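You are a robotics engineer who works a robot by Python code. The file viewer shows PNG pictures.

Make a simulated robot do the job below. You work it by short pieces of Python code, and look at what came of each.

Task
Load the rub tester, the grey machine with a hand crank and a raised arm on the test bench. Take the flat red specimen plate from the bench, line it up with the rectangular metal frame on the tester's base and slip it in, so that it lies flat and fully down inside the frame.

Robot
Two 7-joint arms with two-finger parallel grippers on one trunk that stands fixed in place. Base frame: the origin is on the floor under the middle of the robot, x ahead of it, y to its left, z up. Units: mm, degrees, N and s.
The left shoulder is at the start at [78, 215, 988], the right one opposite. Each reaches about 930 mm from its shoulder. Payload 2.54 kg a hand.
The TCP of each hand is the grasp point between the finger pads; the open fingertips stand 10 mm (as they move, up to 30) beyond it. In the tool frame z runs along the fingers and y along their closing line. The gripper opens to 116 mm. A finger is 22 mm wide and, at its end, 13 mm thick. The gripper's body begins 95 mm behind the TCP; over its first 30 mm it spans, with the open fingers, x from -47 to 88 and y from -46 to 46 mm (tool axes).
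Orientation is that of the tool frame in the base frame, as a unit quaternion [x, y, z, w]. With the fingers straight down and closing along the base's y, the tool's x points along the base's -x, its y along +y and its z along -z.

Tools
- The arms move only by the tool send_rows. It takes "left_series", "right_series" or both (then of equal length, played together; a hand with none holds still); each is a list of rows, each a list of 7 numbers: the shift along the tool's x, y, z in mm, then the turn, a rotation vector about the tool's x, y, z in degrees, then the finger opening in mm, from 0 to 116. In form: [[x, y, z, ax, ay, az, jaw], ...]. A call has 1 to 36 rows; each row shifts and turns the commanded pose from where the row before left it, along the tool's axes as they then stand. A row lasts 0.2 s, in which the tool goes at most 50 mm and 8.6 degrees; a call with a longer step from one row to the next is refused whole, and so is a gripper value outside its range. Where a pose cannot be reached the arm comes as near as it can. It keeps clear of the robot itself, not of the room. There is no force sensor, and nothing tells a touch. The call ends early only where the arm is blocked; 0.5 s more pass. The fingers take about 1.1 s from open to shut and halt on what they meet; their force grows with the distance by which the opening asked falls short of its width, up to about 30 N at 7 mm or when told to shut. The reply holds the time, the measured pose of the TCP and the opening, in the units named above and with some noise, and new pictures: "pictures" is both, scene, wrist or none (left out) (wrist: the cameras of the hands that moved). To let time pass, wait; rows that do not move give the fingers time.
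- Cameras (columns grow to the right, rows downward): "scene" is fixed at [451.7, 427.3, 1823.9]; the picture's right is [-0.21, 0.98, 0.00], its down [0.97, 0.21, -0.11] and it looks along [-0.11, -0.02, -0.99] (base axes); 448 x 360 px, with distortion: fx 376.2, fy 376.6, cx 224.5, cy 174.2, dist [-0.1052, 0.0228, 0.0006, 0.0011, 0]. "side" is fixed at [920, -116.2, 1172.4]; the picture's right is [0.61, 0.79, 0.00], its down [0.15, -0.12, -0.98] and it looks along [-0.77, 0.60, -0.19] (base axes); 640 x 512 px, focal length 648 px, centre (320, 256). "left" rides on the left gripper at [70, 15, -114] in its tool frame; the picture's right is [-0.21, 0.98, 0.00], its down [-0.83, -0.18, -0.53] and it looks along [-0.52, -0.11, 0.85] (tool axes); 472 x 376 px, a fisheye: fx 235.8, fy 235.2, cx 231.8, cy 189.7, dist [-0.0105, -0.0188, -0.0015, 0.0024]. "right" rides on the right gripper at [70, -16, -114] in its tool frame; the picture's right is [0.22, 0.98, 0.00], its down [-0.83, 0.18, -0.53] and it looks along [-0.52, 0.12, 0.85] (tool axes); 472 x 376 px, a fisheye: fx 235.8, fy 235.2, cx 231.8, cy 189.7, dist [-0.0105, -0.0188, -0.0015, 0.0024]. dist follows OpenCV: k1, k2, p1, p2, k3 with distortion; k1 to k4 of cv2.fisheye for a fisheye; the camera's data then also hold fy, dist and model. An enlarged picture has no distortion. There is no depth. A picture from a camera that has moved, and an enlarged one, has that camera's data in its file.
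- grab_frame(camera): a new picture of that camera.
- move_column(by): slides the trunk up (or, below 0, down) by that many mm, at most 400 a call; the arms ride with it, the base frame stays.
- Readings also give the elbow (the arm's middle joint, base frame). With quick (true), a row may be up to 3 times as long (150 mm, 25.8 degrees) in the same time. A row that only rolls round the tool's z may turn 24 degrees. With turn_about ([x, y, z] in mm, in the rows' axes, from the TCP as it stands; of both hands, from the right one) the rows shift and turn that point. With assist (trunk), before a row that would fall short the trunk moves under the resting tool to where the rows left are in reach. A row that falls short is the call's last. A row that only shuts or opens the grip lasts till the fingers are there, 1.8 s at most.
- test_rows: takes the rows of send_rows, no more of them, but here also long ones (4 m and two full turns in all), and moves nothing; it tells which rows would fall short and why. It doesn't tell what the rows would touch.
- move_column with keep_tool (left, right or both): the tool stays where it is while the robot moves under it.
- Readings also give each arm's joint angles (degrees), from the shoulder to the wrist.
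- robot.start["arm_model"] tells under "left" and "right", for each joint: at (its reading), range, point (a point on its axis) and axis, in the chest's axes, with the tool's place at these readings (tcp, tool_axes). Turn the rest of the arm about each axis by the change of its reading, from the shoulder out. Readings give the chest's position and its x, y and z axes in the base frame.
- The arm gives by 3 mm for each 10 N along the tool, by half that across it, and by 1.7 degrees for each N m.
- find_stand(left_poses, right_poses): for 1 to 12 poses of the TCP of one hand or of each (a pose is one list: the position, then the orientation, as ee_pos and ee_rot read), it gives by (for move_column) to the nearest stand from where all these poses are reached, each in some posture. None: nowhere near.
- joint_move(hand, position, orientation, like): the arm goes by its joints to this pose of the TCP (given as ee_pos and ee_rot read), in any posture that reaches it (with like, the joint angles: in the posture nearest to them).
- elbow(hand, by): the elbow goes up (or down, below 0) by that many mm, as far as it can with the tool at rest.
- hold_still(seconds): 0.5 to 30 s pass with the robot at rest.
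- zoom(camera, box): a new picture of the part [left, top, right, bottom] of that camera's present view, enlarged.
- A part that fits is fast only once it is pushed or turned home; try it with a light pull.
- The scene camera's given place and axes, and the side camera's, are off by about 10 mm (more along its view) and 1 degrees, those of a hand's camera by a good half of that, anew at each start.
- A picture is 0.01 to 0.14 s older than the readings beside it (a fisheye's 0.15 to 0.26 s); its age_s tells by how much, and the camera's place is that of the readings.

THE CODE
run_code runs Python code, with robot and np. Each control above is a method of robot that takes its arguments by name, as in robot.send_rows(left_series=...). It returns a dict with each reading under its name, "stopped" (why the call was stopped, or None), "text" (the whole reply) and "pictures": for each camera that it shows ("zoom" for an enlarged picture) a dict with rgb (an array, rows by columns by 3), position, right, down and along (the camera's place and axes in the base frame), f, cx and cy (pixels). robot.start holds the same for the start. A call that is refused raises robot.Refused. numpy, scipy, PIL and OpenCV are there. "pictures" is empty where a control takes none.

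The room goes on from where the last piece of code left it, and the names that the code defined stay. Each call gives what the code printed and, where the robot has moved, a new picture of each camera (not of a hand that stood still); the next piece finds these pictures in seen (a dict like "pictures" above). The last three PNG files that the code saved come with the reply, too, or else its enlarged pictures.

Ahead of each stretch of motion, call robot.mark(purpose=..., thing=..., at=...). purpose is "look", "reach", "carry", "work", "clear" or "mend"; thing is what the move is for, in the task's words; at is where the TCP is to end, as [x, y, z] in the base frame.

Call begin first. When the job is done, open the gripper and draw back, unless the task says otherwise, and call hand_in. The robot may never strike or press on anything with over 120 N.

Request:
begin()

```text
The code runs in /workdir/runs/start0.
clock: 0.0
left_ee_pos: [355.0, 406.6, 1116.8]
left_ee_rot: [0.0, 1.0, 0.0, 0.001]
left_width: 116.2
left_joint angles: [12.3, 130.7, 16.1, 95.2, 135.8, -110.4, 15.5]
left_elbow: [44.6, 477.9, 1219.7]
right_ee_pos: [330.1, 48.5, 1070.9]
right_ee_rot: [0.001, 1.0, 0.001, 0.0]
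right_width: 115.9
right_joint angles: [128.2, 13.5, -75.0, 98.1, -48.3, 104.6, -84.5]
right_elbow: [348.7, -276.0, 1209.0]
trunk travel left (down, up): [-225.0, 64.0]
chest position: [47.4, 1.0, 989.2]
chest axes: [[1.0, -0.0002, 0.0], [0.0002, 1.0, 0.0], [0.0, 0.0, 1.0]]
at 0 s; pictures: scene, right, left, side
```

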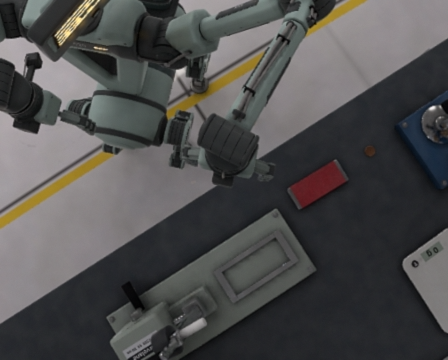

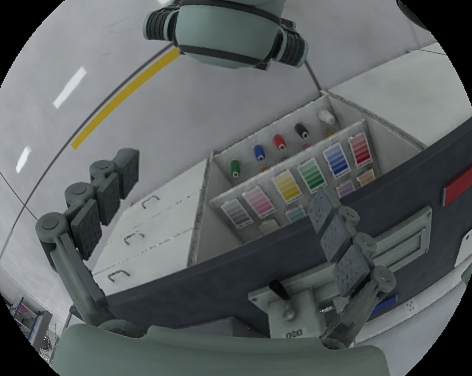

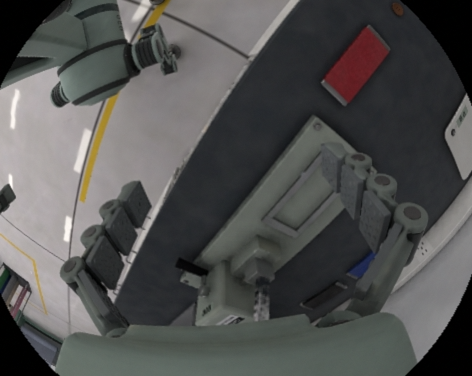

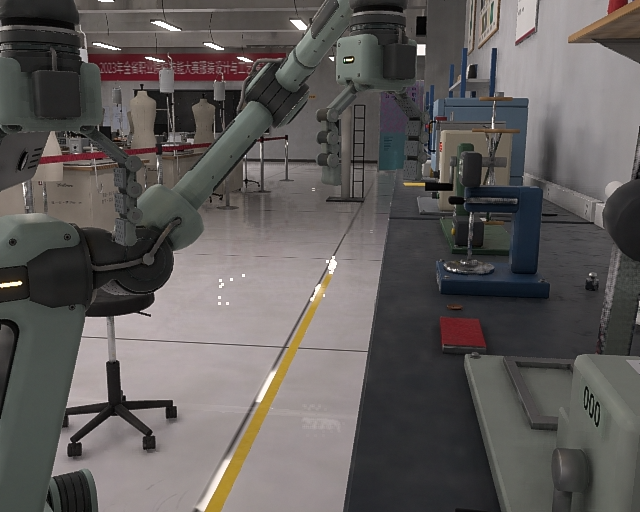

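```python
import numpy as np, cv2
from PIL import Image
print(robot.start.keys())
for k,p in robot.start['pictures'].items():
    print(k,{a:(b if a!='rgb' else b.shape) for a,b in p.items()})
Z={}
def zz(name,cam,box):
    r=robot.zoom(camera=cam,box=box)
    p=r['pictures']['zoom']; Z[name]=p
    Image.fromarray(p['rgb']).save(name+'.png')
    print(name,{a:(b if a!='rgb' else b.shape) for a,b in p.items()})
    return p
zz('s_plate','scene',[275,145,365,220])
zz('s_frame','scene',[200,205,330,315])
zz('side_plate','side',[420,295,520,375])
```

```text
dict_keys(['stopped', 'text', 'clock', 'left_ee_pos', 'left_ee_rot', 'left_width', 'left_joint angles', 'left_elbow', 'right_ee_pos', 'right_ee_rot', 'right_width', 'right_joint angles', 'right_elbow', 'trunk travel left (down, up)', 'chest position', 'chest axes', 'pictures', 'arm_model'])
scene {'position': array([ 451.7,  427.3, 1823.9]), 'right': array([-0.208 ,  0.9781,  0.    ]), 'down': array([ 0.9722,  0.2067, -0.1098]), 'along': array([-0.1074, -0.0228, -0.994 ]), 'f': 376.2, 'cx': 224.5, 'cy': 174.2, 'fy': 376.6, 'dist': array([-0.1052,  0.0228,  0.0006,  0.0011,  0.    ]), 'model': 'radial', 'age_s': 0.042, 'rgb': (360, 448, 3)}
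right {'position': array([ 259.1,   32.6, 1184.4]), 'right': array([-0.2144,  0.9768,  0.0016]), 'down': array([0.8254, 0.1803, 0.5349]), 'along': array([ 0.5222,  0.116 , -0.8449]), 'f': 235.8, 'cx': 231.8, 'cy': 189.7, 'fy': 235.2, 'dist': array([-0.0105, -0.0188, -0.0015,  0.0024]), 'model': 'fisheye', 'age_s': 0.226, 'rgb': (376, 472, 3)}
left {'position': array([ 283. ,  423.5, 1231.8]), 'right': array([ 2.135e-01,  9.770e-01, -7.000e-04]), 'down': array([ 0.8253, -0.18  ,  0.5351]), 'along': array([ 0.5227, -0.1148, -0.8448]), 'f': 235.8, 'cx': 231.8, 'cy': 189.7, 'fy': 235.2, 'dist': array([-0.0105, -0.0188, -0.0015,  0.0024]), 'model': 'fisheye', 'age_s': 0.226, 'rgb': (376, 472, 3)}
side {'position': array([ 920. , -116.2, 1172.4]), 'right': array([0.6142, 0.7892, 0.    ]), 'down': array([ 0.1532, -0.1192, -0.981 ]), 'along': array([-0.7742,  0.6025, -0.1941]), 'f': 648.0, 'cx': 320.0, 'cy': 256.0, 'age_s': 0.026, 'rgb': (512, 640, 3)}
s_plate {'position': array([ 451.7,  427.3, 1823.9]), 'right': array([-0.208 ,  0.9781,  0.    ]), 'down': array([ 0.9722,  0.2067, -0.1098]), 'along': array([-0.1074, -0.0228, -0.994 ]), 'f': 1772.6, 'cx': -231.1, 'cy': 139.7, 'age_s': 0.042, 'rgb': (358, 448, 3)}
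s_frame {'position': array([ 451.7,  427.3, 1823.9]), 'right': array([-0.208 ,  0.9781,  0.    ]), 'down': array([ 0.9722,  0.2067, -0.1098]), 'along': array([-0.1074, -0.0228, -0.994 ]), 'f': 1194.3, 'cx': 92.5, 'cy': -98.0, 'age_s': 0.042, 'rgb': (358, 448, 3)}
side_plate {'position': array([ 920. , -116.2, 1172.4]), 'right': array([0.6142, 0.7892, 0.    ]), 'down': array([ 0.1532, -0.1192, -0.981 ]), 'along': array([-0.7742,  0.6025, -0.1941]), 'f': 4147.0, 'cx': -640.0, 'cy': -249.6, 'age_s': 0.026, 'rgb': (512, 640, 3)}
at 0 s; pictures: s_plate.png, s_frame.png, side_plate.png
```

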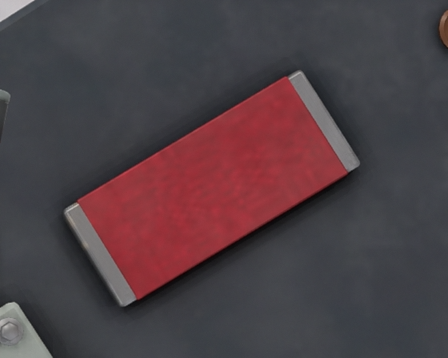

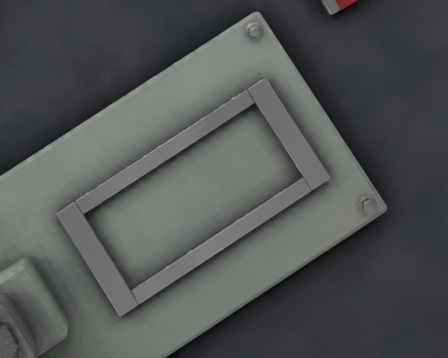

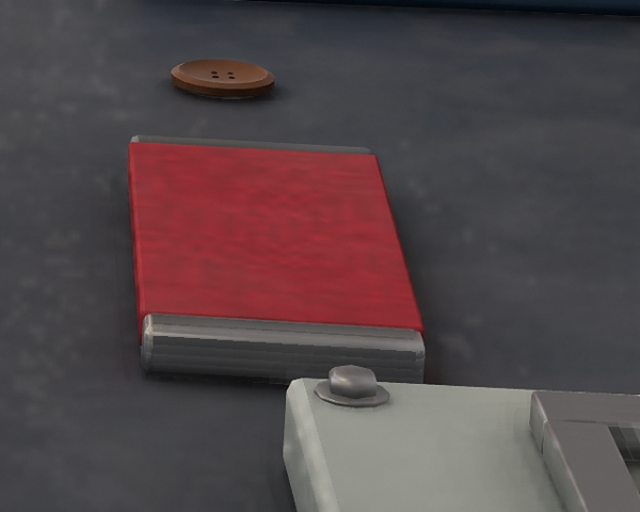

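```python
zz('side_frame','side',[455,335,600,450])
zz('l_plate','left',[305,15,405,115])
zz('l_frame','left',[240,105,370,250])
```

```text
side_frame {'position': array([ 920. , -116.2, 1172.4]), 'right': array([0.6142, 0.7892, 0.    ]), 'down': array([ 0.1532, -0.1192, -0.981 ]), 'along': array([-0.7742,  0.6025, -0.1941]), 'f': 2860.0, 'cx': -595.9, 'cy': -346.5, 'age_s': 0.026, 'rgb': (512, 640, 3)}
l_plate {'position': array([ 283. ,  423.5, 1231.8]), 'right': array([ 2.135e-01,  9.770e-01, -7.000e-04]), 'down': array([ 0.8253, -0.18  ,  0.5351]), 'along': array([ 0.5227, -0.1148, -0.8448]), 'f': 471.3, 'cx': -155.7, 'cy': 632.6, 'age_s': 0.226, 'rgb': (472, 472, 3)}
l_frame {'position': array([ 283. ,  423.5, 1231.8]), 'right': array([ 2.135e-01,  9.770e-01, -7.000e-04]), 'down': array([ 0.8253, -0.18  ,  0.5351]), 'along': array([ 0.5227, -0.1148, -0.8448]), 'f': 640.5, 'cx': -2.6, 'cy': 278.9, 'age_s': 0.226, 'rgb': (472, 472, 3)}
at 0 s; pictures: side_frame.png, l_plate.png, l_frame.png
```

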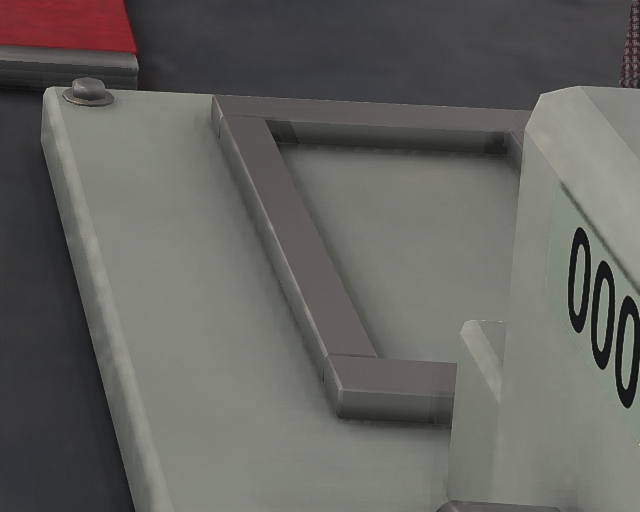

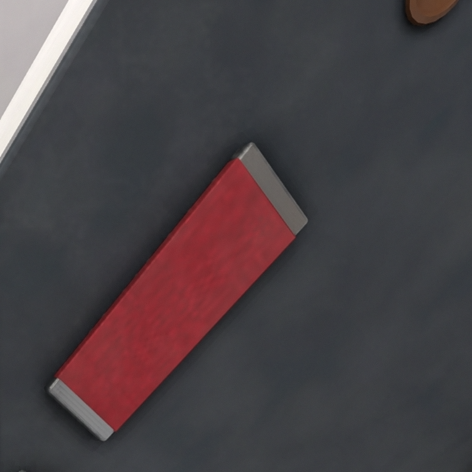

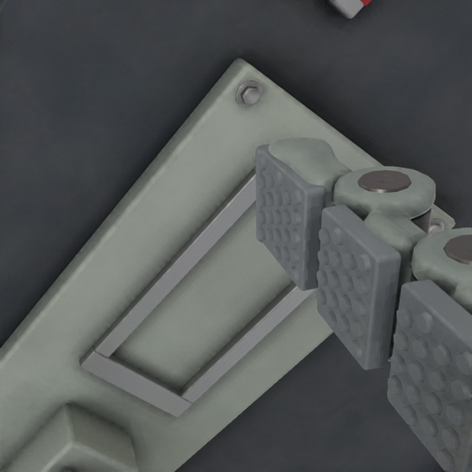

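```python
zz('s_tester','scene',[95,250,235,360])
zz('side_tester','side',[400,130,640,512])
zz('r_frame','right',[340,150,472,300])
print(robot.start['arm_model'])
```

```text
s_tester {'position': array([ 451.7,  427.3, 1823.9]), 'right': array([-0.208 ,  0.9781,  0.    ]), 'down': array([ 0.9722,  0.2067, -0.1098]), 'along': array([-0.1074, -0.0228, -0.994 ]), 'f': 1154.2, 'cx': 414.4, 'cy': -233.2, 'age_s': 0.042, 'rgb': (358, 448, 3)}
side_tester {'position': array([ 920. , -116.2, 1172.4]), 'right': array([0.6142, 0.7892, 0.    ]), 'down': array([ 0.1532, -0.1192, -0.981 ]), 'along': array([-0.7742,  0.6025, -0.1941]), 'f': 868.5, 'cx': 211.1, 'cy': 168.9, 'age_s': 0.026, 'rgb': (512, 640, 3)}
r_frame {'position': array([ 259.1,   32.6, 1184.4]), 'right': array([-0.2144,  0.9768,  0.0016]), 'down': array([0.8254, 0.1803, 0.5349]), 'along': array([ 0.5222,  0.116 , -0.8449]), 'f': 193.2, 'cx': 57.4, 'cy': 57.4, 'age_s': 0.226, 'rgb': (472, 472, 3)}
{'left': {'at': [12.3, 130.71, 16.1, 95.23, 135.84, -110.43, 15.49], 'range': [[-66.0, 170.0], [-23.0, 147.0], [-147.0, 147.0], [2.0, 144.0], [-164.0, 164.0], [-115.0, 115.0], [-172.0, 172.0]], 'point': [[30.0, 150.6, 0.0], [30.0, 215.0, 0.0], [15.4, 294.6, 66.9], [-0.8, 476.7, 231.2], [96.3, 464.4, 282.8], [305.1, 406.7, 363.8], [305.2, 406.7, 308.8]], 'axis': [[0.0, -1.0, 0.0], [0.977, 0.0, 0.2131], [0.139, -0.758, -0.6372], [0.4261, 0.6266, -0.6525], [-0.9029, 0.2492, -0.3503], [-0.266, -0.964, -0.0001], [-0.0013, 0.0003, 1.0]], 'slides': [False, False, False, False, False, False, False], 'tcp': [305.4, 406.7, 128.8], 'tool_axes': [[-1.0, -0.001, -0.0013], [-0.001, 1.0, -0.0003], [0.0013, -0.0003, -1.0]]}, 'right': {'at': [128.23, 13.47, -74.97, 98.12, -48.28, 104.64, -84.53], 'range': [[-66.0, 170.0], [-23.0, 147.0],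 [-147.0, 147.0], [2.0, 144.0], [-164.0, 164.0], [-115.0, 115.0], [-172.0, 172.0]], 'point': [[30.0, -150.6, 0.0], [30.0, -215.0, 0.0], [110.2, -239.5, 63.2], [297.7, -277.7, 217.5], [302.9, -175.0, 258.1], [281.7, 47.6, 316.9], [281.7, 47.7, 261.9]], 'axis': [[0.0, -1.0, 0.0], [0.6188, 0.0, -0.7856], [0.7639, -0.2329, 0.6018], [-0.6451, -0.2522, 0.7213], [-0.0918, 0.9627, 0.2545], [-0.9955, -0.0947, -0.0007], [0.0006, 0.0019, -1.0]], 'slides': [False, False, False, False, False, False, False], 'tcp': [281.8, 48.1, 81.9], 'tool_axes': [[-1.0, 0.0007, -0.0005], [0.0007, 1.0, 0.0019], [0.0006, 0.0019, -1.0]]}}
at 0 s; pictures: s_tester.png, side_tester.png, r_frame.png
```

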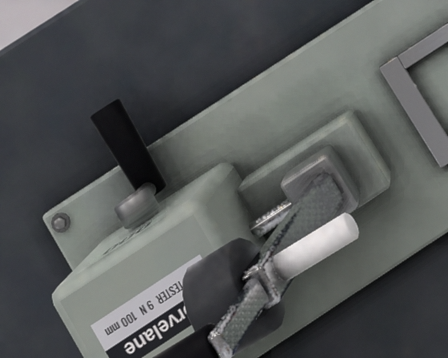

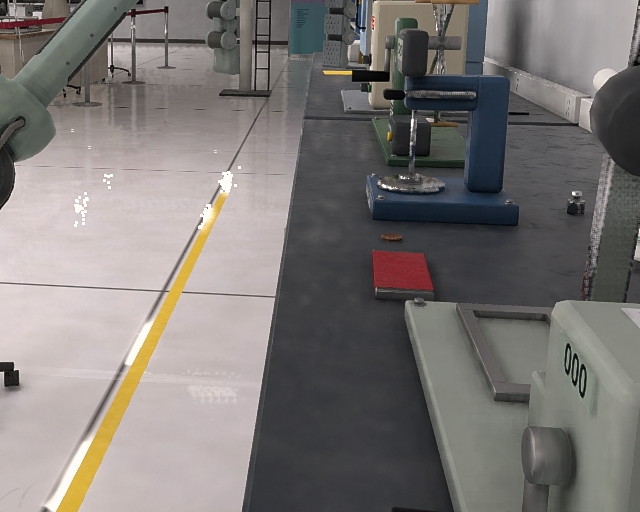

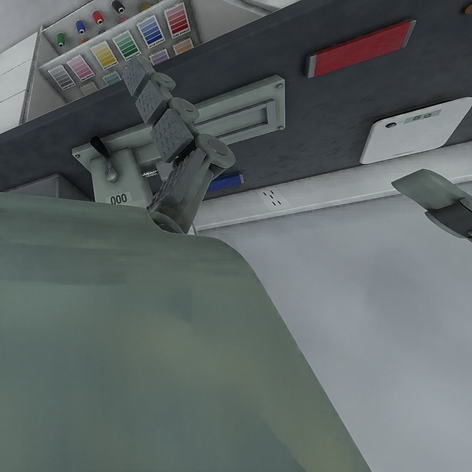

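```python
np.set_printoptions(precision=1,suppress=True)
def ray(p,u,v):
    d=p['right']*(u-p['cx'])/p['f']+p['down']*(v-p['cy'])/p['f']+p['along']
    return np.array(p['position'],float),d/np.linalg.norm(d)
def tri(*obs):
    A=np.zeros((3,3));b=np.zeros(3);rs=[]
    for n,u,v in obs:
        o,d=ray(Z[n],u,v);M=np.eye(3)-np.outer(d,d);A+=M;b+=M@o;rs.append((o,M))
    x=np.linalg.solve(A,b)
    return x,[round(float(np.linalg.norm(M@(x-o))),1) for o,M in rs]
def onz(n,u,v,z):
    o,d=ray(Z[n],u,v);return o+d*(z-o[2])/d[2]
def proj(p,X):
    d=np.array(X)-p['position'];w=d@p['along']
    return np.array([p['cx']+p['f']*(d@p['right'])/w,p['cy']+p['f']*(d@p['down'])/w])
obsP=[(('s_plate',77,202),('side_plate',142,313),('l_plate',58,378)),
(('s_plate',136,299),('side_plate',423,330),('l_plate',115,431)),
(('s_plate',348,171),('side_plate',376,154),('l_plate',296,235)),
(('s_plate',288,77),('side_plate',129,142),('l_plate',238,158))]
for o in obsP: print(tri(*o),tri(o[0],o[1]),tri(o[1],o[2]))
print()
obsF=[(('s_frame',57,213),('side_frame',341,390),('l_frame',81,366)),
(('s_frame',82,213),('side_frame',378,357),('l_frame',108,357)),
(('s_frame',255,102),('side_frame',265,120)),
(('s_frame',303,177),('side_frame',513,132)),
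(('s_frame',254,31),('side_frame',88,84),('l_frame',249,95))]
for o in obsF: print(tri(*o),tri(o[0],o[1]))
```

```text
(array([339.8, 564.9, 870.1]), [12.4, 8.1, 5.5]) (array([339.7, 568.2, 871. ]), [10.0, 10.0]) (array([337.2, 557.1, 873.4]), [1.0, 1.0])
(array([383.9, 606.5, 869.1]), [12.2, 7.9, 5.8]) (array([384.2, 609.4, 870.8]), [9.8, 9.8]) (array([380.6, 598.4, 872.4]), [0.3, 0.3])
(array([292.6, 705. , 868.4]), [12.6, 8.4, 7.0]) (array([292.7, 708.2, 871. ]), [10.0, 10.0]) (array([291.8, 692.7, 873.5]), [0.3, 0.3])
(array([249.1, 663.1, 869.1]), [13.4, 8.9, 7.0]) (array([248.6, 666.8, 871. ]), [10.7, 10.7]) (array([249.1, 650.7, 874.6]), [0.5, 0.5])

(array([583.2, 421.7, 885.1]), [10.8, 7.4, 4.0]) (array([583.7, 423.8, 885.8]), [9.0, 9.0])
(array([579.2, 441. , 885.7]), [10.4, 7.0, 4.0]) (array([579.8, 442.9, 886.9]), [8.6, 8.6])
(array([469.3, 555.8, 885.8]), [9.4, 9.4]) (array([469.3, 555.8, 885.8]), [9.4, 9.4])
(array([517.3, 603.4, 885.9]), [9.4, 9.4]) (array([517.3, 603.4, 885.9]), [9.4, 9.4])
(array([415.2, 541.5, 882.1]), [12.1, 7.4, 5.8]) (array([415.8, 544.4, 883.6]), [9.5, 9.5])
at 0 s; pictures: none, as the robot has not moved
```

```python
zz('side_lhand','side',[305,70,440,200])
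zz('side_rhand','side',[50,120,190,260])
zz('side_arm','side',[555,160,640,270])
```

```text
side_lhand {'position': array([ 920. , -116.2, 1172.4]), 'right': array([0.6, 0.8, 0. ]), 'down': array([ 0.2, -0.1, -1. ]), 'along': array([-0.8,  0.6, -0.2]), 'f': 2552.0, 'cx': 113.2, 'cy': 732.6, 'age_s': 0.026, 'rgb': (512, 640, 3)}
side_rhand {'position': array([ 920. , -116.2, 1172.4]), 'right': array([0.6, 0.8, 0. ]), 'down': array([ 0.2, -0.1, -1. ]), 'along': array([-0.8,  0.6, -0.2]), 'f': 2369.7, 'cx': 1051.4, 'cy': 497.4, 'age_s': 0.026, 'rgb': (512, 640, 3)}
side_arm {'position': array([ 920. , -116.2, 1172.4]), 'right': array([0.6, 0.8, 0. ]), 'down': array([ 0.2, -0.1, -1. ]), 'along': array([-0.8,  0.6, -0.2]), 'f': 3016.0, 'cx': -849.5, 'cy': 446.8, 'age_s': 0.026, 'rgb': (512, 640, 3)}
at 0 s; pictures: side_lhand.png, side_rhand.png, side_arm.png
```

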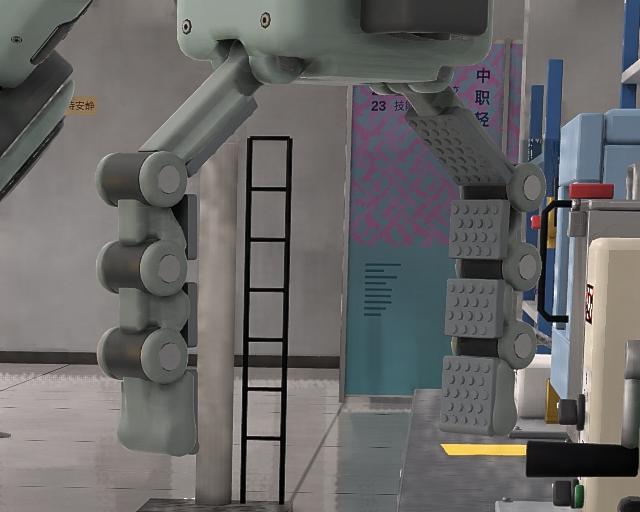

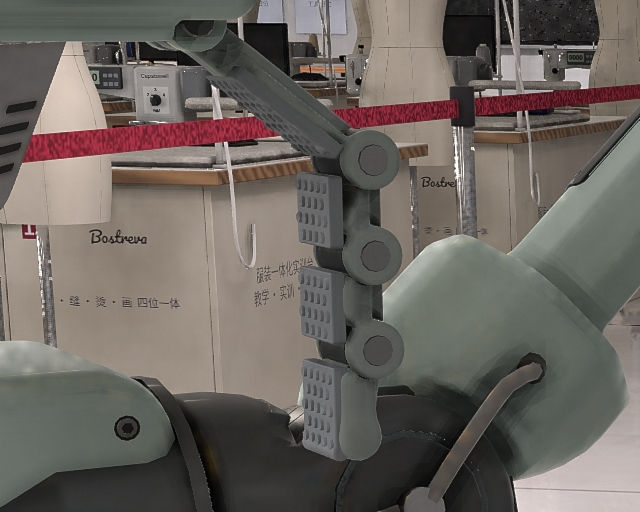

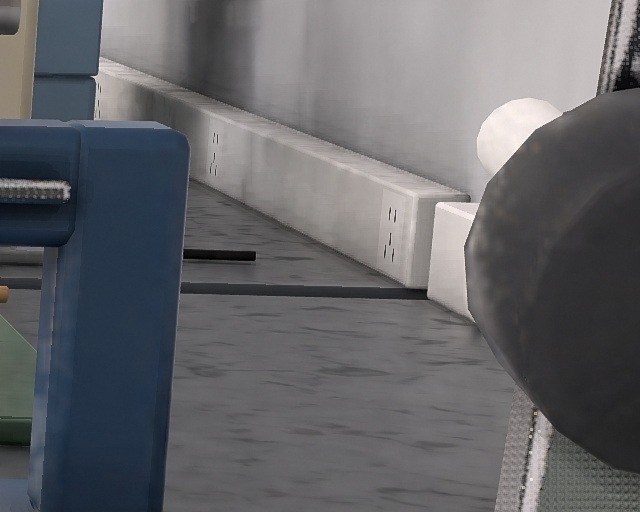

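```python
from scipy.spatial.transform import Rotation as Rot
S=robot.start
def pose(r,h='left'): return np.array(r[h+'_ee_pos'],float),Rot.from_quat(r[h+'_ee_rot']).as_matrix()
pl,Rl=pose(S);pr,Rr=pose(S,'right')
for sy in(-1,1):
  for sx in(-1,1):
    print(sx,sy,proj(Z['side_lhand'],pl+Rl@[11*sx,58*sy,10]),proj(Z['side_rhand'],pr+Rr@[11*sx,58*sy,10]),proj(Z['l_frame'],pl+Rl@[11*sx,58*sy,10]))
print(tri(('s_tester',352,226),('side_arm',515,135)))
print(tri(('s_tester',222,290),('side_arm',640,280)))
for n in ['l_frame','r_frame']:
    p=Z[n]; P,R=(pl,Rl) if n[0]=='l' else (pr,Rr)
    print(R.T@(p['position']-P), np.round(R.T@np.array([p['right'],p['down'],p['along']]).T*1000))
zz('l0_fR','left',[300,130,440,270])
zz('l0_fL','left',[50,170,170,290])
zz('s_lhand','scene',[160,105,290,200])
```

```text
-1 -1 [207.1 464. ] [-152.6  533.2] [-227.6  340.4]
1 -1 [158.3 458.7] [-173.3  517.6] [-265.9  265.5]
-1 1 [494.  443.2] [346.1 474.1] [254.8 253.3]
1 1 [443.3 438.8] [314.  461.8] [254.3 163.4]
(array([ 641.3,  428.2, 1122.6]), [7.5, 7.5])
(array([ 697.9,  361.3, 1107.7]), [6.6, 6.6])
[  71.8   16.9 -115.1] [[-213. -826. -521.]
 [ 977. -180. -115.]
 [   1. -533.  846.]]
[  71.   -15.8 -113.5] [[ 216. -825. -522.]
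 [ 976.  183.  115.]
 [   0. -535.  845.]]
l0_fR {'position': array([ 283. ,  423.5, 1231.8]), 'right': array([ 0.2,  1. , -0. ]), 'down': array([ 0.8, -0.2,  0.5]), 'along': array([ 0.5, -0.1, -0.8]), 'f': 441.8, 'cx': -132.0, 'cy': 202.8, 'age_s': 0.226, 'rgb': (472, 472, 3)}
l0_fL {'position': array([ 283. ,  423.5, 1231.8]), 'right': array([ 0.2,  1. , -0. ]), 'down': array([ 0.8, -0.2,  0.5]), 'along': array([ 0.5, -0.1, -0.8]), 'f': 567.2, 'cx': 624.5, 'cy': 93.8, 'age_s': 0.226, 'rgb': (472, 472, 3)}
s_lhand {'position': array([ 451.7,  427.3, 1823.9]), 'right': array([-0.2,  1. ,  0. ]), 'down': array([ 1. ,  0.2, -0.1]), 'along': array([-0.1, -0. , -1. ]), 'f': 1287.9, 'cx': 222.4, 'cy': 254.1, 'age_s': 0.042, 'rgb': (358, 448, 3)}
at 0 s; pictures: l0_fR.png, l0_fL.png, s_lhand.png
```

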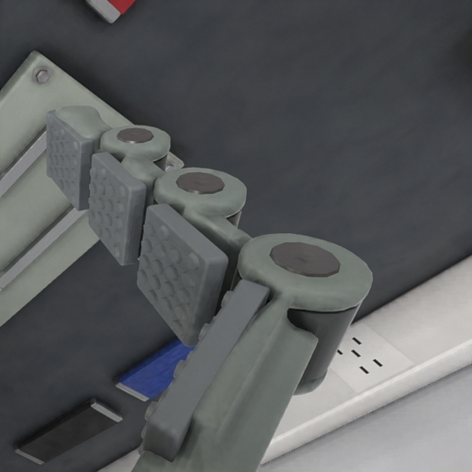

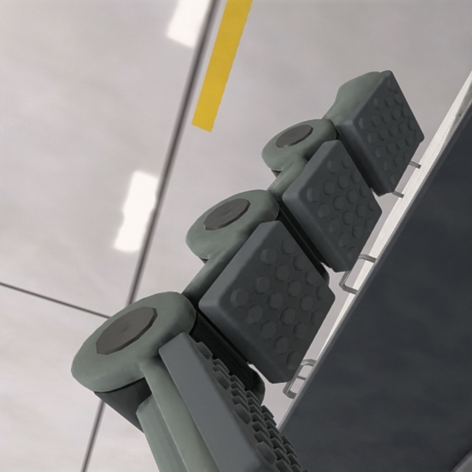

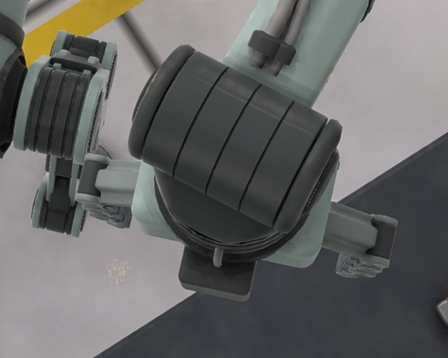

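```python
from scipy.spatial.transform import Slerp
from scipy.interpolate import BSpline
def Rdown(xang):
    a=np.radians(xang); x=np.array([np.cos(a),np.sin(a),0]); z=np.array([0,0,-1.]); return np.array([x,np.cross(z,x),z]).T
def bez(ctrl,n=400):
    from math import comb
    c=np.array(ctrl,float);k=len(c)-1;t=np.linspace(0,1,n)[:,None]
    return sum(comb(k,i)*t**i*(1-t)**(k-i)*c[i] for i in range(k+1))
def mkrows(p0,R0,ctrl,R1,j0,j1,n,rspan=(0,1),jspan=(0,1)):
    P=bez([p0]+list(ctrl)); s=np.r_[0,np.cumsum(np.linalg.norm(np.diff(P,axis=0),axis=1))]+np.arange(len(P))*1e-9
    t=np.arange(1,n+1)/n; e=0.5-0.5*np.cos(np.pi*t)
    sl=Slerp([0,1],Rot.from_matrix([R0,R1])); rows=[];p,R=np.array(p0,float),R0
    for u in e:
        q=np.array([np.interp(u*s[-1],s,P[:,i]) for i in range(3)])
        Q=sl(np.clip((u-rspan[0])/(rspan[1]-rspan[0]),0,1)).as_matrix()
        j=j0+(j1-j0)*np.clip((u-jspan[0])/(jspan[1]-jspan[0]),0,1)
        rows.append([float(v) for v in np.r_[R.T@(q-p),np.degrees(Rot.from_matrix(R.T@Q).as_rotvec()),j]]);p,R=q,Q
    return rows
H1=np.array([314.5,625,945.]);R1=Rdown(132.7)
rows=mkrows(pl,Rl,[[325,590,1075],H1+[0,0,70],H1],R1,116,78,11,(0,0.9),(0,0.8))
print(np.array(rows))
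print(robot.test_rows(left_series=rows)['text'])
r2=rows+[[0,0,50,0,0,0,78]]+mkrows(H1-[0,0,50],R1,[H1+[0,0,30],[548,523,985],[548,523,905]],Rdown(134.4),60,60,14)
print(robot.test_rows(left_series=r2)['text'])
```

```text
[[  1.    6.    1.4   0.    0.    1.1 115. ]
 [  3.2  17.3   4.2   0.    0.    3.1 112.2]
 [  6.5  26.8   7.4   0.    0.    4.9 107.8]
 [ 11.3  33.1  11.1   0.    0.    6.3 102.1]
 [ 16.7  35.   15.7   0.    0.    7.2  95.6]
 [ 20.7  31.8  21.4   0.    0.    7.5  88.9]
 [ 20.7  23.4  27.6   0.    0.    7.2  82.4]
 [ 14.5  12.3  31.1   0.    0.    6.3  78. ]
 [  6.2   4.   27.5   0.    0.    3.8  78. ]
 [  1.4   0.7  18.    0.    0.    0.   78. ]
 [  0.1   0.    6.2   0.    0.    0.   78. ]]
every row is in reach
every row is in reach
at 0 s; pictures: scene, side
```

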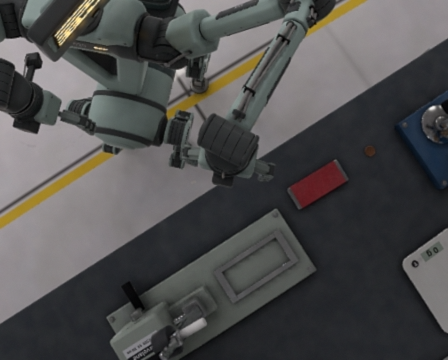

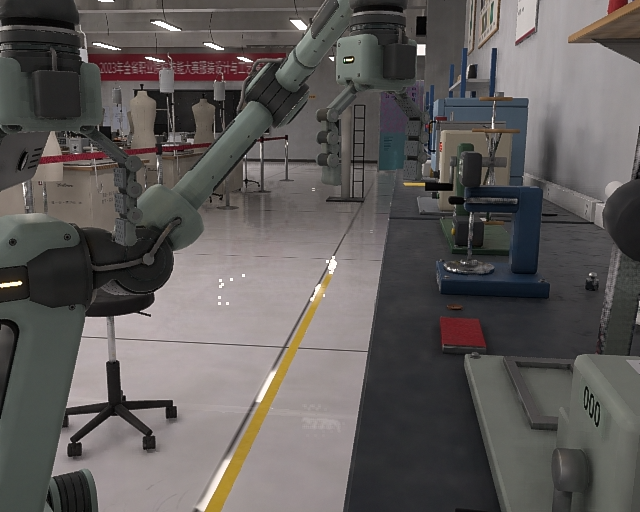

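```python
def zq(name,cam,box):
    r=robot.zoom(camera=cam,box=box); p=r['pictures']['zoom']; Z[name]=p; return p
def show(name,out=None,scale=2):
    im=Image.fromarray(Z[name]['rgb']); im=im.resize((im.width*scale,im.height*scale),Image.BICUBIC); im.save((out or name)+'.png')
zq('l0_a','left',[312,62,362,112]);zq('l0_b','left',[355,0,415,60]);zq('l0_c','left',[255,195,315,255]);zq('l0_d','left',[295,108,345,158])
zq('side_fa','side',[495,345,585,385]);zq('side_fb','side',[515,395,575,440])
r=robot.grab_frame(camera='left');print(r['text'])
im=np.vstack([np.hstack([Z['l0_a']['rgb'],Z['l0_b']['rgb']]),np.hstack([Z['l0_c']['rgb'],Z['l0_d']['rgb']])]);Image.fromarray(im).save('m.png')
show('side_fa',scale=1);show('side_fb',scale=1)
for n in['l0_a','l0_b','l0_c','l0_d']:print(Z[n]['position'],Z[n]['f'])
```

```text
taken
[ 283.   423.5 1231.8] 1377.0
[ 283.   423.5 1231.8] 319.3
[ 283.   423.5 1231.8] 1678.6
[ 283.   423.5 1231.8] 1727.7
at 0 s; pictures: m.png, side_fa.png, side_fb.png
```

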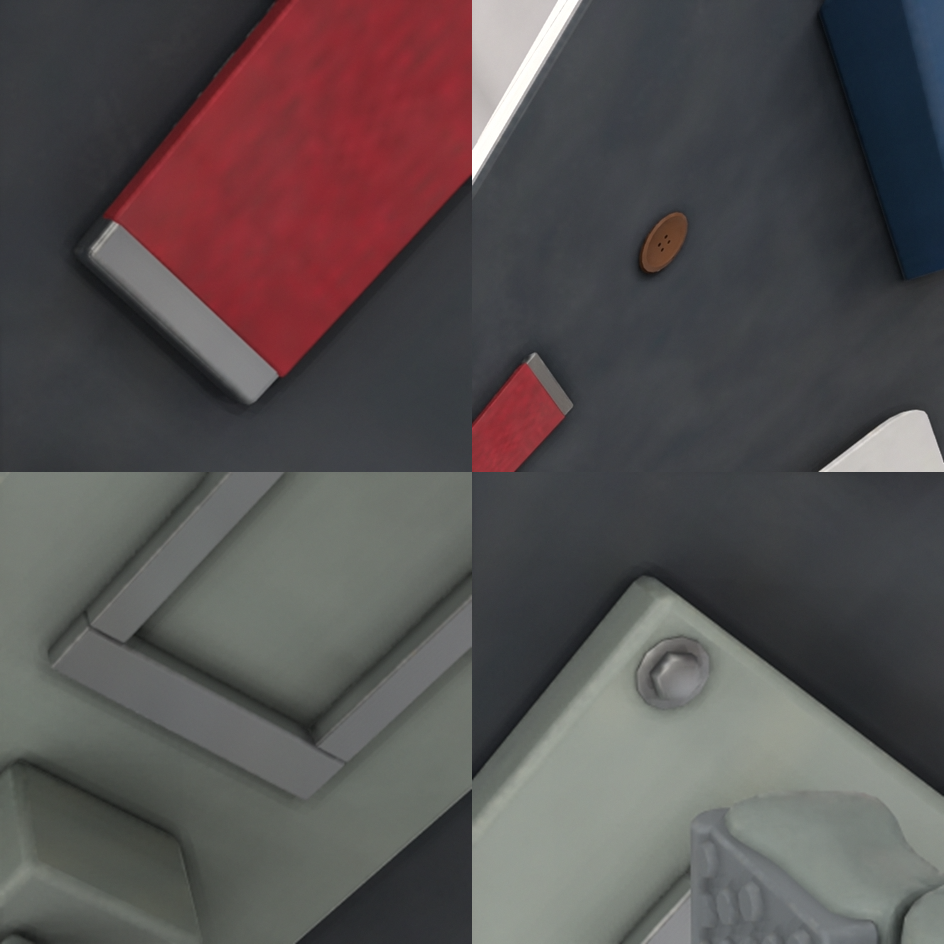

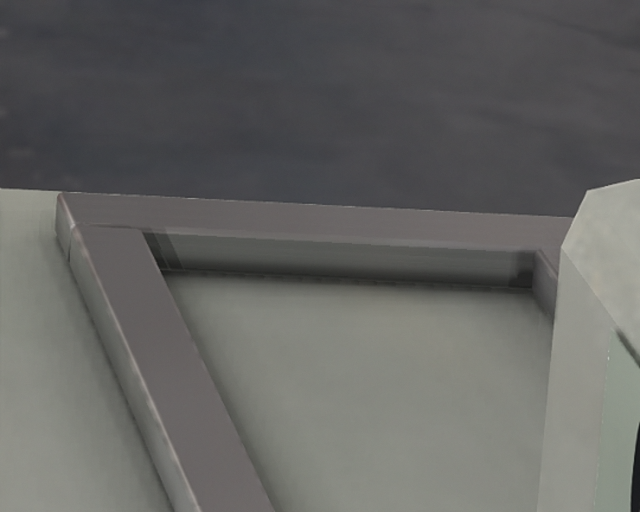

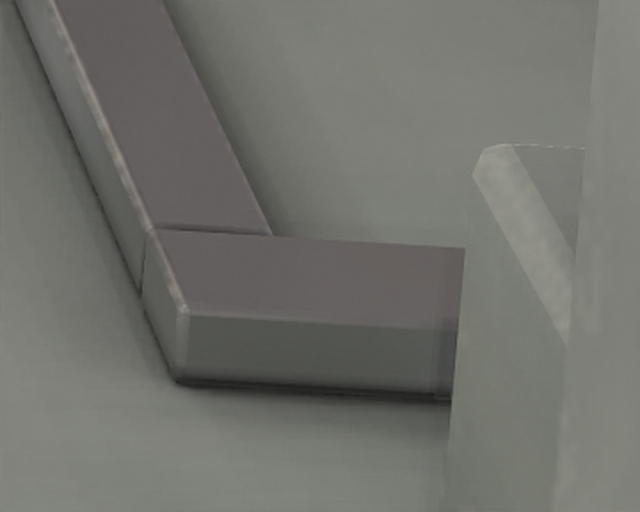

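```python
H1=np.array([314.5,625,940.]);R1=Rdown(132.7)
rows=mkrows(pl,Rl,[[325,590,1075],H1+[0,0,70],H1],R1,116,76,11,(0,0.9),(0,0.8))
robot.mark(purpose='reach',thing='red specimen plate',at=H1.tolist())
r1=robot.send_rows(left_series=rows,pictures='none');print(r1['text'])
cp,cR=H1.copy(),R1.copy()
```

```text
clock: 2.7
left_ee_pos: [313.0, 624.7, 939.1]
left_ee_rot: [0.401, 0.916, -0.001, 0.001]
left_width: 75.9
left_joint angles: [35.3, 121.5, -34.0, 91.9, 115.8, -94.4, -62.6]
left_elbow: [-8.0, 519.1, 1141.4]
right_ee_pos: [330.2, 48.5, 1070.9]
right_ee_rot: [0.001, 1.0, 0.001, 0.0]
right_width: 115.9
right_joint angles: [128.2, 13.5, -75.0, 98.2, -48.3, 104.6, -84.5]
right_elbow: [348.7, -276.0, 1209.0]
left joints allow a turn about the tool's z of: [110.0, -250.0]
trunk travel left (down, up): [-225.0, 64.0]
chest position: [47.4, 1.0, 989.6]
chest axes: [[1.0, 0.0, -0.0001], [0.0, 1.0, 0.0], [0.0001, 0.0, 1.0]]
at 3 s; pictures: scene, left, side
```

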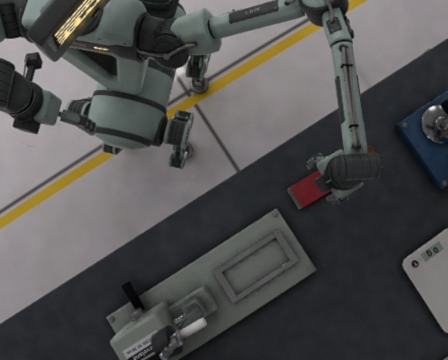

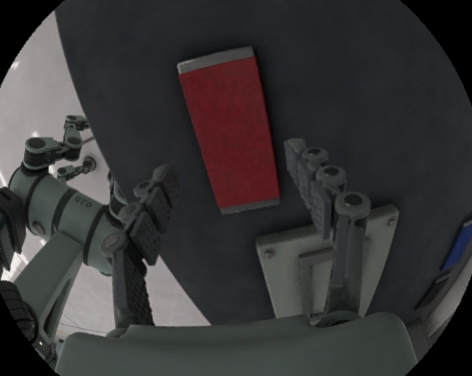

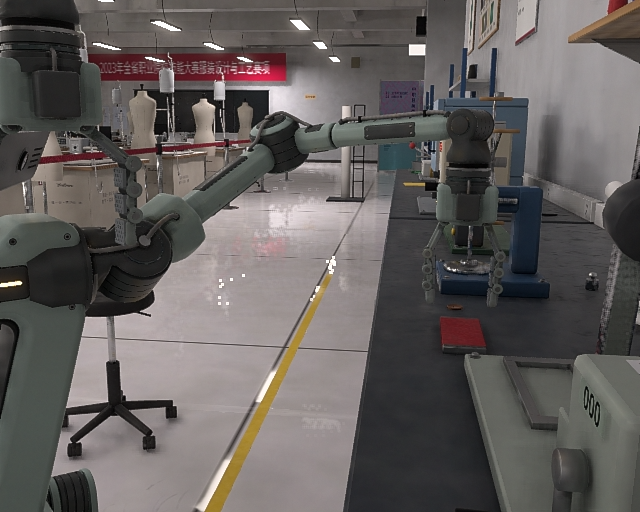

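```python
zq('l1_a','left',[170,20,265,100]);zq('l1_b','left',[210,165,290,240]);zq('l1_c','left',[250,225,335,300]);zq('l1_d','left',[345,190,410,255])
zq('l1_fR','left',[272,125,342,195]);zq('l1_fL','left',[125,155,195,225])
zq('side1','side',[410,215,520,360]);zq('side1_f','side',[415,245,510,315])
def mont(names,out,cols=2):
    ims=[Z[n]['rgb'] for n in names]
    Image.fromarray(np.vstack([np.hstack(ims[i:i+cols]) for i in range(0,len(ims),cols)])).save(out+'.png')
mont(['l1_a','l1_b','l1_c','l1_d'],'m1');mont(['l1_fL','l1_fR'],'m2');mont(['side1','side1_f'],'m3')
p1,Rm1=pose(r1)
p=Z['l1_a'];print(R1.T@(p['position']-p1),R1.T@(p['position']-H1))
for n in['l1_a','l1_b','l1_c','l1_d']:print(Z[n]['position'],Z[n]['f'])
```

```text
[  72.    14.9 -115.2] [  72.8   13.6 -114.3]
[ 275.1  687.7 1054.3] 901.5
[ 275.1  687.7 1054.3] 1347.8
[ 275.1  687.7 1054.3] 1080.4
[ 275.1  687.7 1054.3] 987.6
at 3 s; pictures: m1.png, m2.png, m3.png
```

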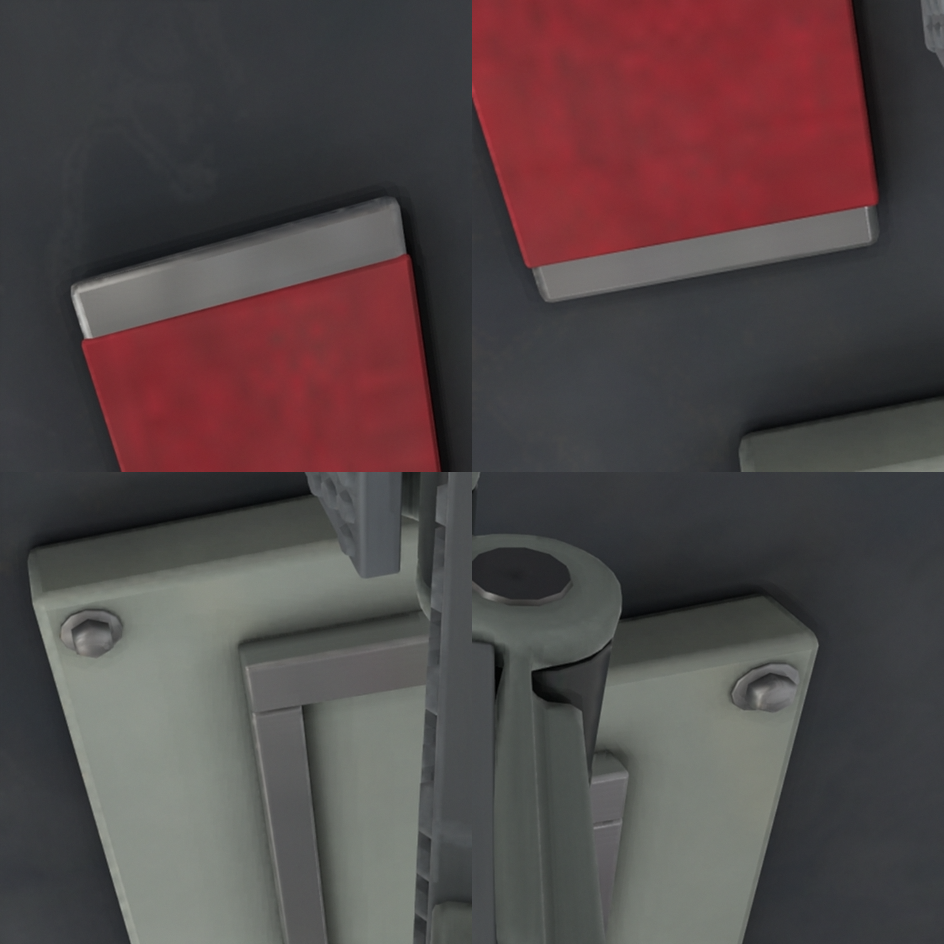

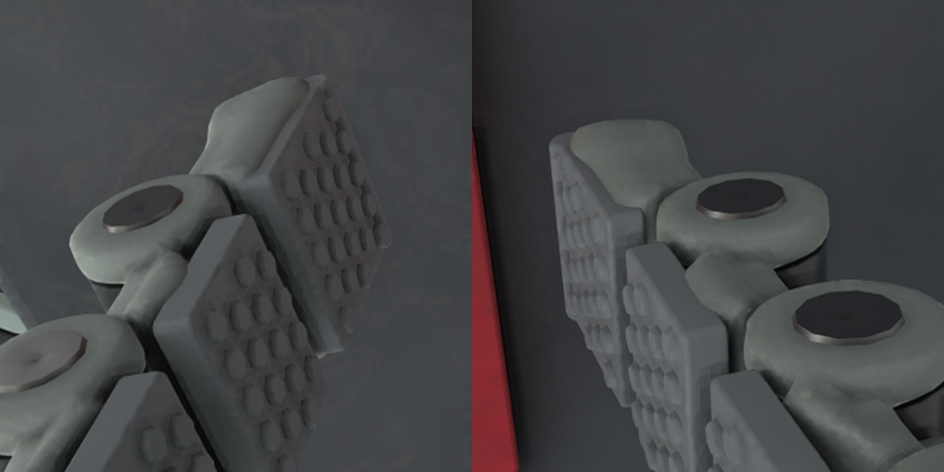

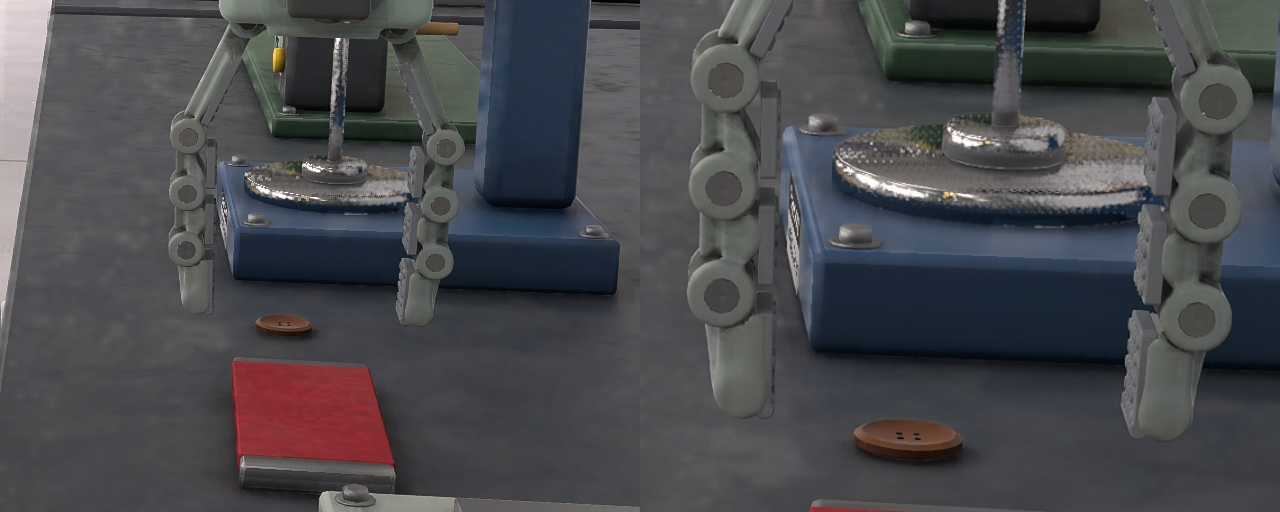

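```python
from scipy.optimize import least_squares
# hand poses: (nominal position, rotation, opening)
POSE={0:(np.array([353.8,407.5,1117.4]),Rl,116.),1:((p1+H1)/2,R1,76.)}
def camkind(n):
    if n.startswith('side'):return 'side',None
    if n.startswith('s_'):return 'scene',None
    if n.startswith('l_'):return 'left',0
    return 'left',int(n[1])
OBS=[]
def ob(n,**k):
    for a,b in k.items():OBS.append((n,a,np.array(b,float)))
ob('l1_a',D=(82,341),C=(410,255));ob('l1_b',A=(55,267),B=(406,205));ob('l0_a',A=(113,216),B=(283,377));ob('l0_b',D=(55,362),C=(94,414),btn=(192,243))
ob('side_plate',A=(142,313),B=(423,330),C=(376,154),D=(129,142),b1=(352,393),btn=(223,75));ob('s_plate',A=(77,202),B=(136,299),C=(348,171),D=(288,77))
ob('l0_c',F1=(124,170),F2=(315,272));ob('side_fb',F1=(272,235));ob('side_fa',F4=(143,229),F3=(537,250));ob('l1_c',F4=(302,234),b1=(92,160))
ob('s_frame',F1=(82,213),F2=(130,290),F3=(303,177),F4=(255,102),b1=(254,31),b2=(367,205));ob('l0_d',b1=(201,200));ob('l1_d',b2=(294,215))
# joints: J<pose><joint><side y><face x>
ob('l0_fR',J03pp=(134,135),J02pp=(201,182),J01pp=(306,259));ob('l0_fL',J03mp=(293,136),J02mp=(226,213),J01mp=(126,330))
ob('side_lhand',J01mm=(168,179),J02mm=(168,269),J03mm=(168,356),J01pm=(533,187),J02pm=(529,266),J03pm=(524,348))
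ob('l1_fL',J13mp=(143,206),J12mp=(33,360));ob('l1_fR',J13pp=(268,196),J12pp=(376,315));ob('l1_d',J11pp=(48,102))
ob('side1_f',J11mm=(85,79),J12mm=(83,188),J13mm=(81,295),J11pm=(578,101),J12pm=(567,211),J13pm=(557,319))
PAR=dict(left=(np.zeros(6),[4,4,4,.5,.5,.5]),side=(np.zeros(6),[8,8,12,1,1,1]),scene=(np.zeros(6),[8,8,12,1,1,1]),
 P0=(np.zeros(6),[.7,.7,.7,.1,.1,.1]),P1=(np.zeros(6),[.7,.7,.7,.1,.1,.1]),
 plate=(np.array([314,625,873,132.7,134,60.]),None),frame=(np.array([548,520,886,134.4,158,68.]),None),
 b1=(np.array([415,540,882.]),None),b2=(np.array([540,660,882.]),None),btn=(np.array([220,760,865.]),None),
 jx=(np.array([11.]),[2]),J0=(np.array([70,-65,70,-40,70,-15.]),None),J1=(np.array([50,-50,50,-25,50,0.]),None))
def dR(v):return Rot.from_rotvec(np.radians(v)).as_matrix()
def hand(q,k):
    p,R,_=POSE[k];e=q['P%d'%k];return p+e[:3],dR(e[3:])@R
CN=np.array([70,15,-114.]);CA=R1.T@np.array([Z['l1_a'][a] for a in('right','down','along')]).T
def cam(q,n):
    kind,k=camkind(n);p=dict(Z[n]);e=q[kind]
    if kind=='left':
        P,R=hand(q,k);pos=P+R@(CN+e[:3]);A=R@CA@dR(e[3:])
    else:
        A=np.array([p['right'],p['down'],p['along']]).T;pos=p['position']+A@e[:3];A=A@dR(e[3:])
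    p.update(position=pos,right=A[:,0],down=A[:,1],along=A[:,2]);return p
def rect(v,sx,sy):
    R=Rdown(v[3]);return v[:3]+R@[sx*v[4]/2,sy*v[5]/2,0]
SG={'A':(-1,-1),'B':(-1,1),'C':(1,1),'D':(1,-1),'F1':(-1,-1),'F2':(-1,1),'F3':(1,1),'F4':(1,-1)}
def pt(q,a):
    if a in 'ABCD':return rect(q['plate'],*SG[a])
    if a in SG:return rect(q['frame'],*SG[a])
    if a[0]=='J':
        k,j=int(a[1]),int(a[2])-1;sy=1 if a[3]=='p' else -1;sx=1 if a[4]=='p' else -1
        P,R=hand(q,k);J=q['J%d'%k];return P+R@[sx*q['jx'][0],sy*J[2*j],J[2*j+1]]
    if a[0]=='H':
        P,R=hand(q,int(a[1]));h=q['held'+(a[3:] )];s=SG[a[2]]
        return P+R@(h[:3]+dR(h[3:])@[s[0]*q['plate'][4]/2,s[1]*q['plate'][5]/2,0])
    return q[a]
def unpack(x):
    q={};i=0
    for k,(v,s) in PAR.items():q[k]=x[i:i+len(v)];i+=len(v)
    return q
def res(x):
    q=unpack(x);r=[];C={}
    for n,a,uv in OBS:
        if n not in C:C[n]=cam(q,n)
        r+=list((proj(C[n],pt(q,a))-uv)/1.5)
    for k,(v,s) in PAR.items():
        if s is not None:r+=list((q[k]-v)/np.array(s))
    return np.array(r)
def fit(verbose=True):
    global Q,SD
    o=least_squares(res,np.concatenate([v for v,s in PAR.values()]),loss='soft_l1',x_scale='jac');Q=unpack(o.x)
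    SD=unpack(np.sqrt(np.diag(np.linalg.pinv(o.jac.T@o.jac))))
    np.set_printoptions(precision=2,suppress=True)
    for k in Q:print(k,Q[k],'+-',SD[k])
    r=res(o.x)*1.5
    print('rms',np.sqrt(np.mean(r[:2*len(OBS)]**2)))
    for i,(n,a,uv) in enumerate(OBS):
        if np.abs(r[2*i:2*i+2]).max()>2.5:print(n,a,r[2*i:2*i+2])
fit()
P,R=hand(Q,1);print('plate in tool',R.T@(Q['plate'][:3]-P))
```

```text
left [-0.72  1.22 -1.8   0.31  0.04  0.02] +- [0.94 0.43 4.03 0.15 0.16 0.06]
side [ 1.44  3.23  0.28 -0.16  0.06 -0.65] +- [2.4  4.19 3.73 0.09 0.14 0.12]
scene [ 1.49 -2.88 12.33  0.35 -0.76 -0.45] +- [7.25 7.34 5.88 0.44 0.44 0.21]
P0 [-0.41 -0.32 -0.14 -0.01  0.04 -0.02] +- [0.7  0.72 0.63 0.09 0.1  0.09]
P1 [ 0.43  0.31  0.2  -0.09  0.01  0.05] +- [0.71 0.72 0.65 0.13 0.09 0.1 ]
plate [316.14 628.71 869.02 132.97 131.63  60.46] +- [0.89 0.91 4.21 0.15 0.63 0.33]
frame [546.39 516.29 884.8  134.83 156.42  66.6 ] +- [1.21 0.96 4.21 0.17 0.84 0.42]
b1 [414.59 537.61 877.53] +- [0.89 0.85 4.21]
b2 [525.31 648.02 876.98] +- [1.71 1.17 4.36]
btn [202.67 746.27 861.16] +- [1.46 1.64 4.3 ]
jx [12.46] +- [0.86]
J0 [ 72.3  -63.16  71.76 -38.94  71.07 -14.89] +- [0.41 4.04 0.42 4.05 0.46 4.07]
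J1 [ 52.21 -47.75  51.5  -23.77  50.68   0.29] +- [0.32 4.05 0.29 4.06 0.27 4.08]
rms 0.7922570542553244
side_plate C [0.36 2.74]
l1_fL J12mp [ 2.76 -0.55]
plate in tool [ 1.35  3.92 70.72]
at 3 s; pictures: none, as the robot has not moved
```

```python
def hit(n,u,v,P,nrm):
    o,d=ray(cam(Q,n),u,v);return o+d*((P-o)@nrm)/(d@nrm)
def intool(n,u,v,k,axis,val):
    P,R=hand(Q,k);X=hit(n,u,v,P+R[:,axis]*val,R[:,axis]);return R.T@(X-P)
print('tips side pose1',[intool('side1_f',u,v,1,0,-10) for u,v in[(105,417),(128,417),(530,440),(497,437)]])
print('tips side pose0',[intool('side_lhand',u,v,0,0,-10) for u,v in[(195,455),(495,436)]])
print('tips hand pose1',[intool('l1_fL',u,v,1,1,-38) for u,v in[(326,77),(391,243)]],[intool('l1_fR',u,v,1,1,38) for u,v in[(78,141),(94,316)]])
print('pivot',[intool('side1',u,v,1,0,-10) for u,v in[(243,30),(400,37)]])
Rp=Rdown(Q['plate'][3]);Pp=Q['plate'][:3]
def inplate(n,u,v,axis,val):return Rp.T@(hit(n,u,v,Pp+Rp[:,axis]*val,Rp[:,axis])-Pp)
print('plate ends',[inplate('l1_a',u,v,2,1.5) for u,v in[(74,285),(395,197),(235,238)]],[inplate('l1_b',u,v,2,1.5) for u,v in[(78,302),(402,245),(240,274)]])
print('plate ends scene',[inplate('s_plate',u,v,2,1.5) for u,v in[(92,258),(331,117)]])
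print('plate front',[inplate('side_plate',u,v,0,-75) for u,v in[(200,335),(200,376)]])
print('plate side',[inplate('l0_a',u,v,1,-30.2) for u,v in[(115,217),(103,215),(75,255)]])
Rf=Rdown(Q['frame'][3]);Pf=Q['frame'][:3]
def inframe(n,u,v,axis,val):return Rf.T@(hit(n,u,v,Pf+Rf[:,axis]*val,Rf[:,axis])-Pf)
a=inframe('side_fb',185,311,2,0);print('frame outer',a,inframe('side_fb',180,383,0,a[0]))
print('frame inner',inframe('side_fa',350,240,0,78.2),inframe('side_fa',350,280,0,78.2))
zq('side1_p','side',[432,335,494,365]);zq('side1_t','side',[415,275,510,315]);mont(['side1_p','side1_t'],'m1',1)
```

```text
tips side pose1 [array([-10.  , -44.11,  28.33]), array([-10.  , -39.11,  28.04]), array([-10.  ,  47.09,  28.23]), array([-10.  ,  40.09,  27.96])]
tips side pose0 [array([-10.  , -59.08,  13.09]), array([-10.  ,  62.41,  12.78])]
tips hand pose1 [array([ 11.62, -38.  ,  24.65]), array([-10.41, -38.  ,  24.35])] [array([11.35, 38.  , 24.87]), array([-11.35,  38.  ,  26.33])]
pivot [array([-10. , -31.6, -92.9]), array([-10.  ,  31.09, -92.32])]
plate ends [array([ 74.36, -28.73,   1.5 ]), array([74.45, 29.2 ,  1.5 ]), array([74.8 ,  1.07,  1.5 ])] [array([-74.94, -28.42,   1.5 ]), array([-75.07,  28.85,   1.5 ]), array([-75.11,   0.6 ,   1.5 ])]
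plate ends scene [array([-74.68,  -0.2 ,   1.5 ]), array([74.87,  0.29,  1.5 ])]
plate front [array([-75.  , -17.91,   1.28]), array([-75.  , -17.44,  10.66])]
plate side [array([-65.58, -30.2 ,   0.  ]), array([-65.66, -30.2 ,   7.28]), array([-75.67, -30.2 ,   4.77])]
frame outer [-96.04 -44.59   0.  ] [-96.04 -44.51   7.17]
frame inner [78.2   1.9   0.03] [78.2   2.47  7.36]
at 3 s; pictures: m1.png
```

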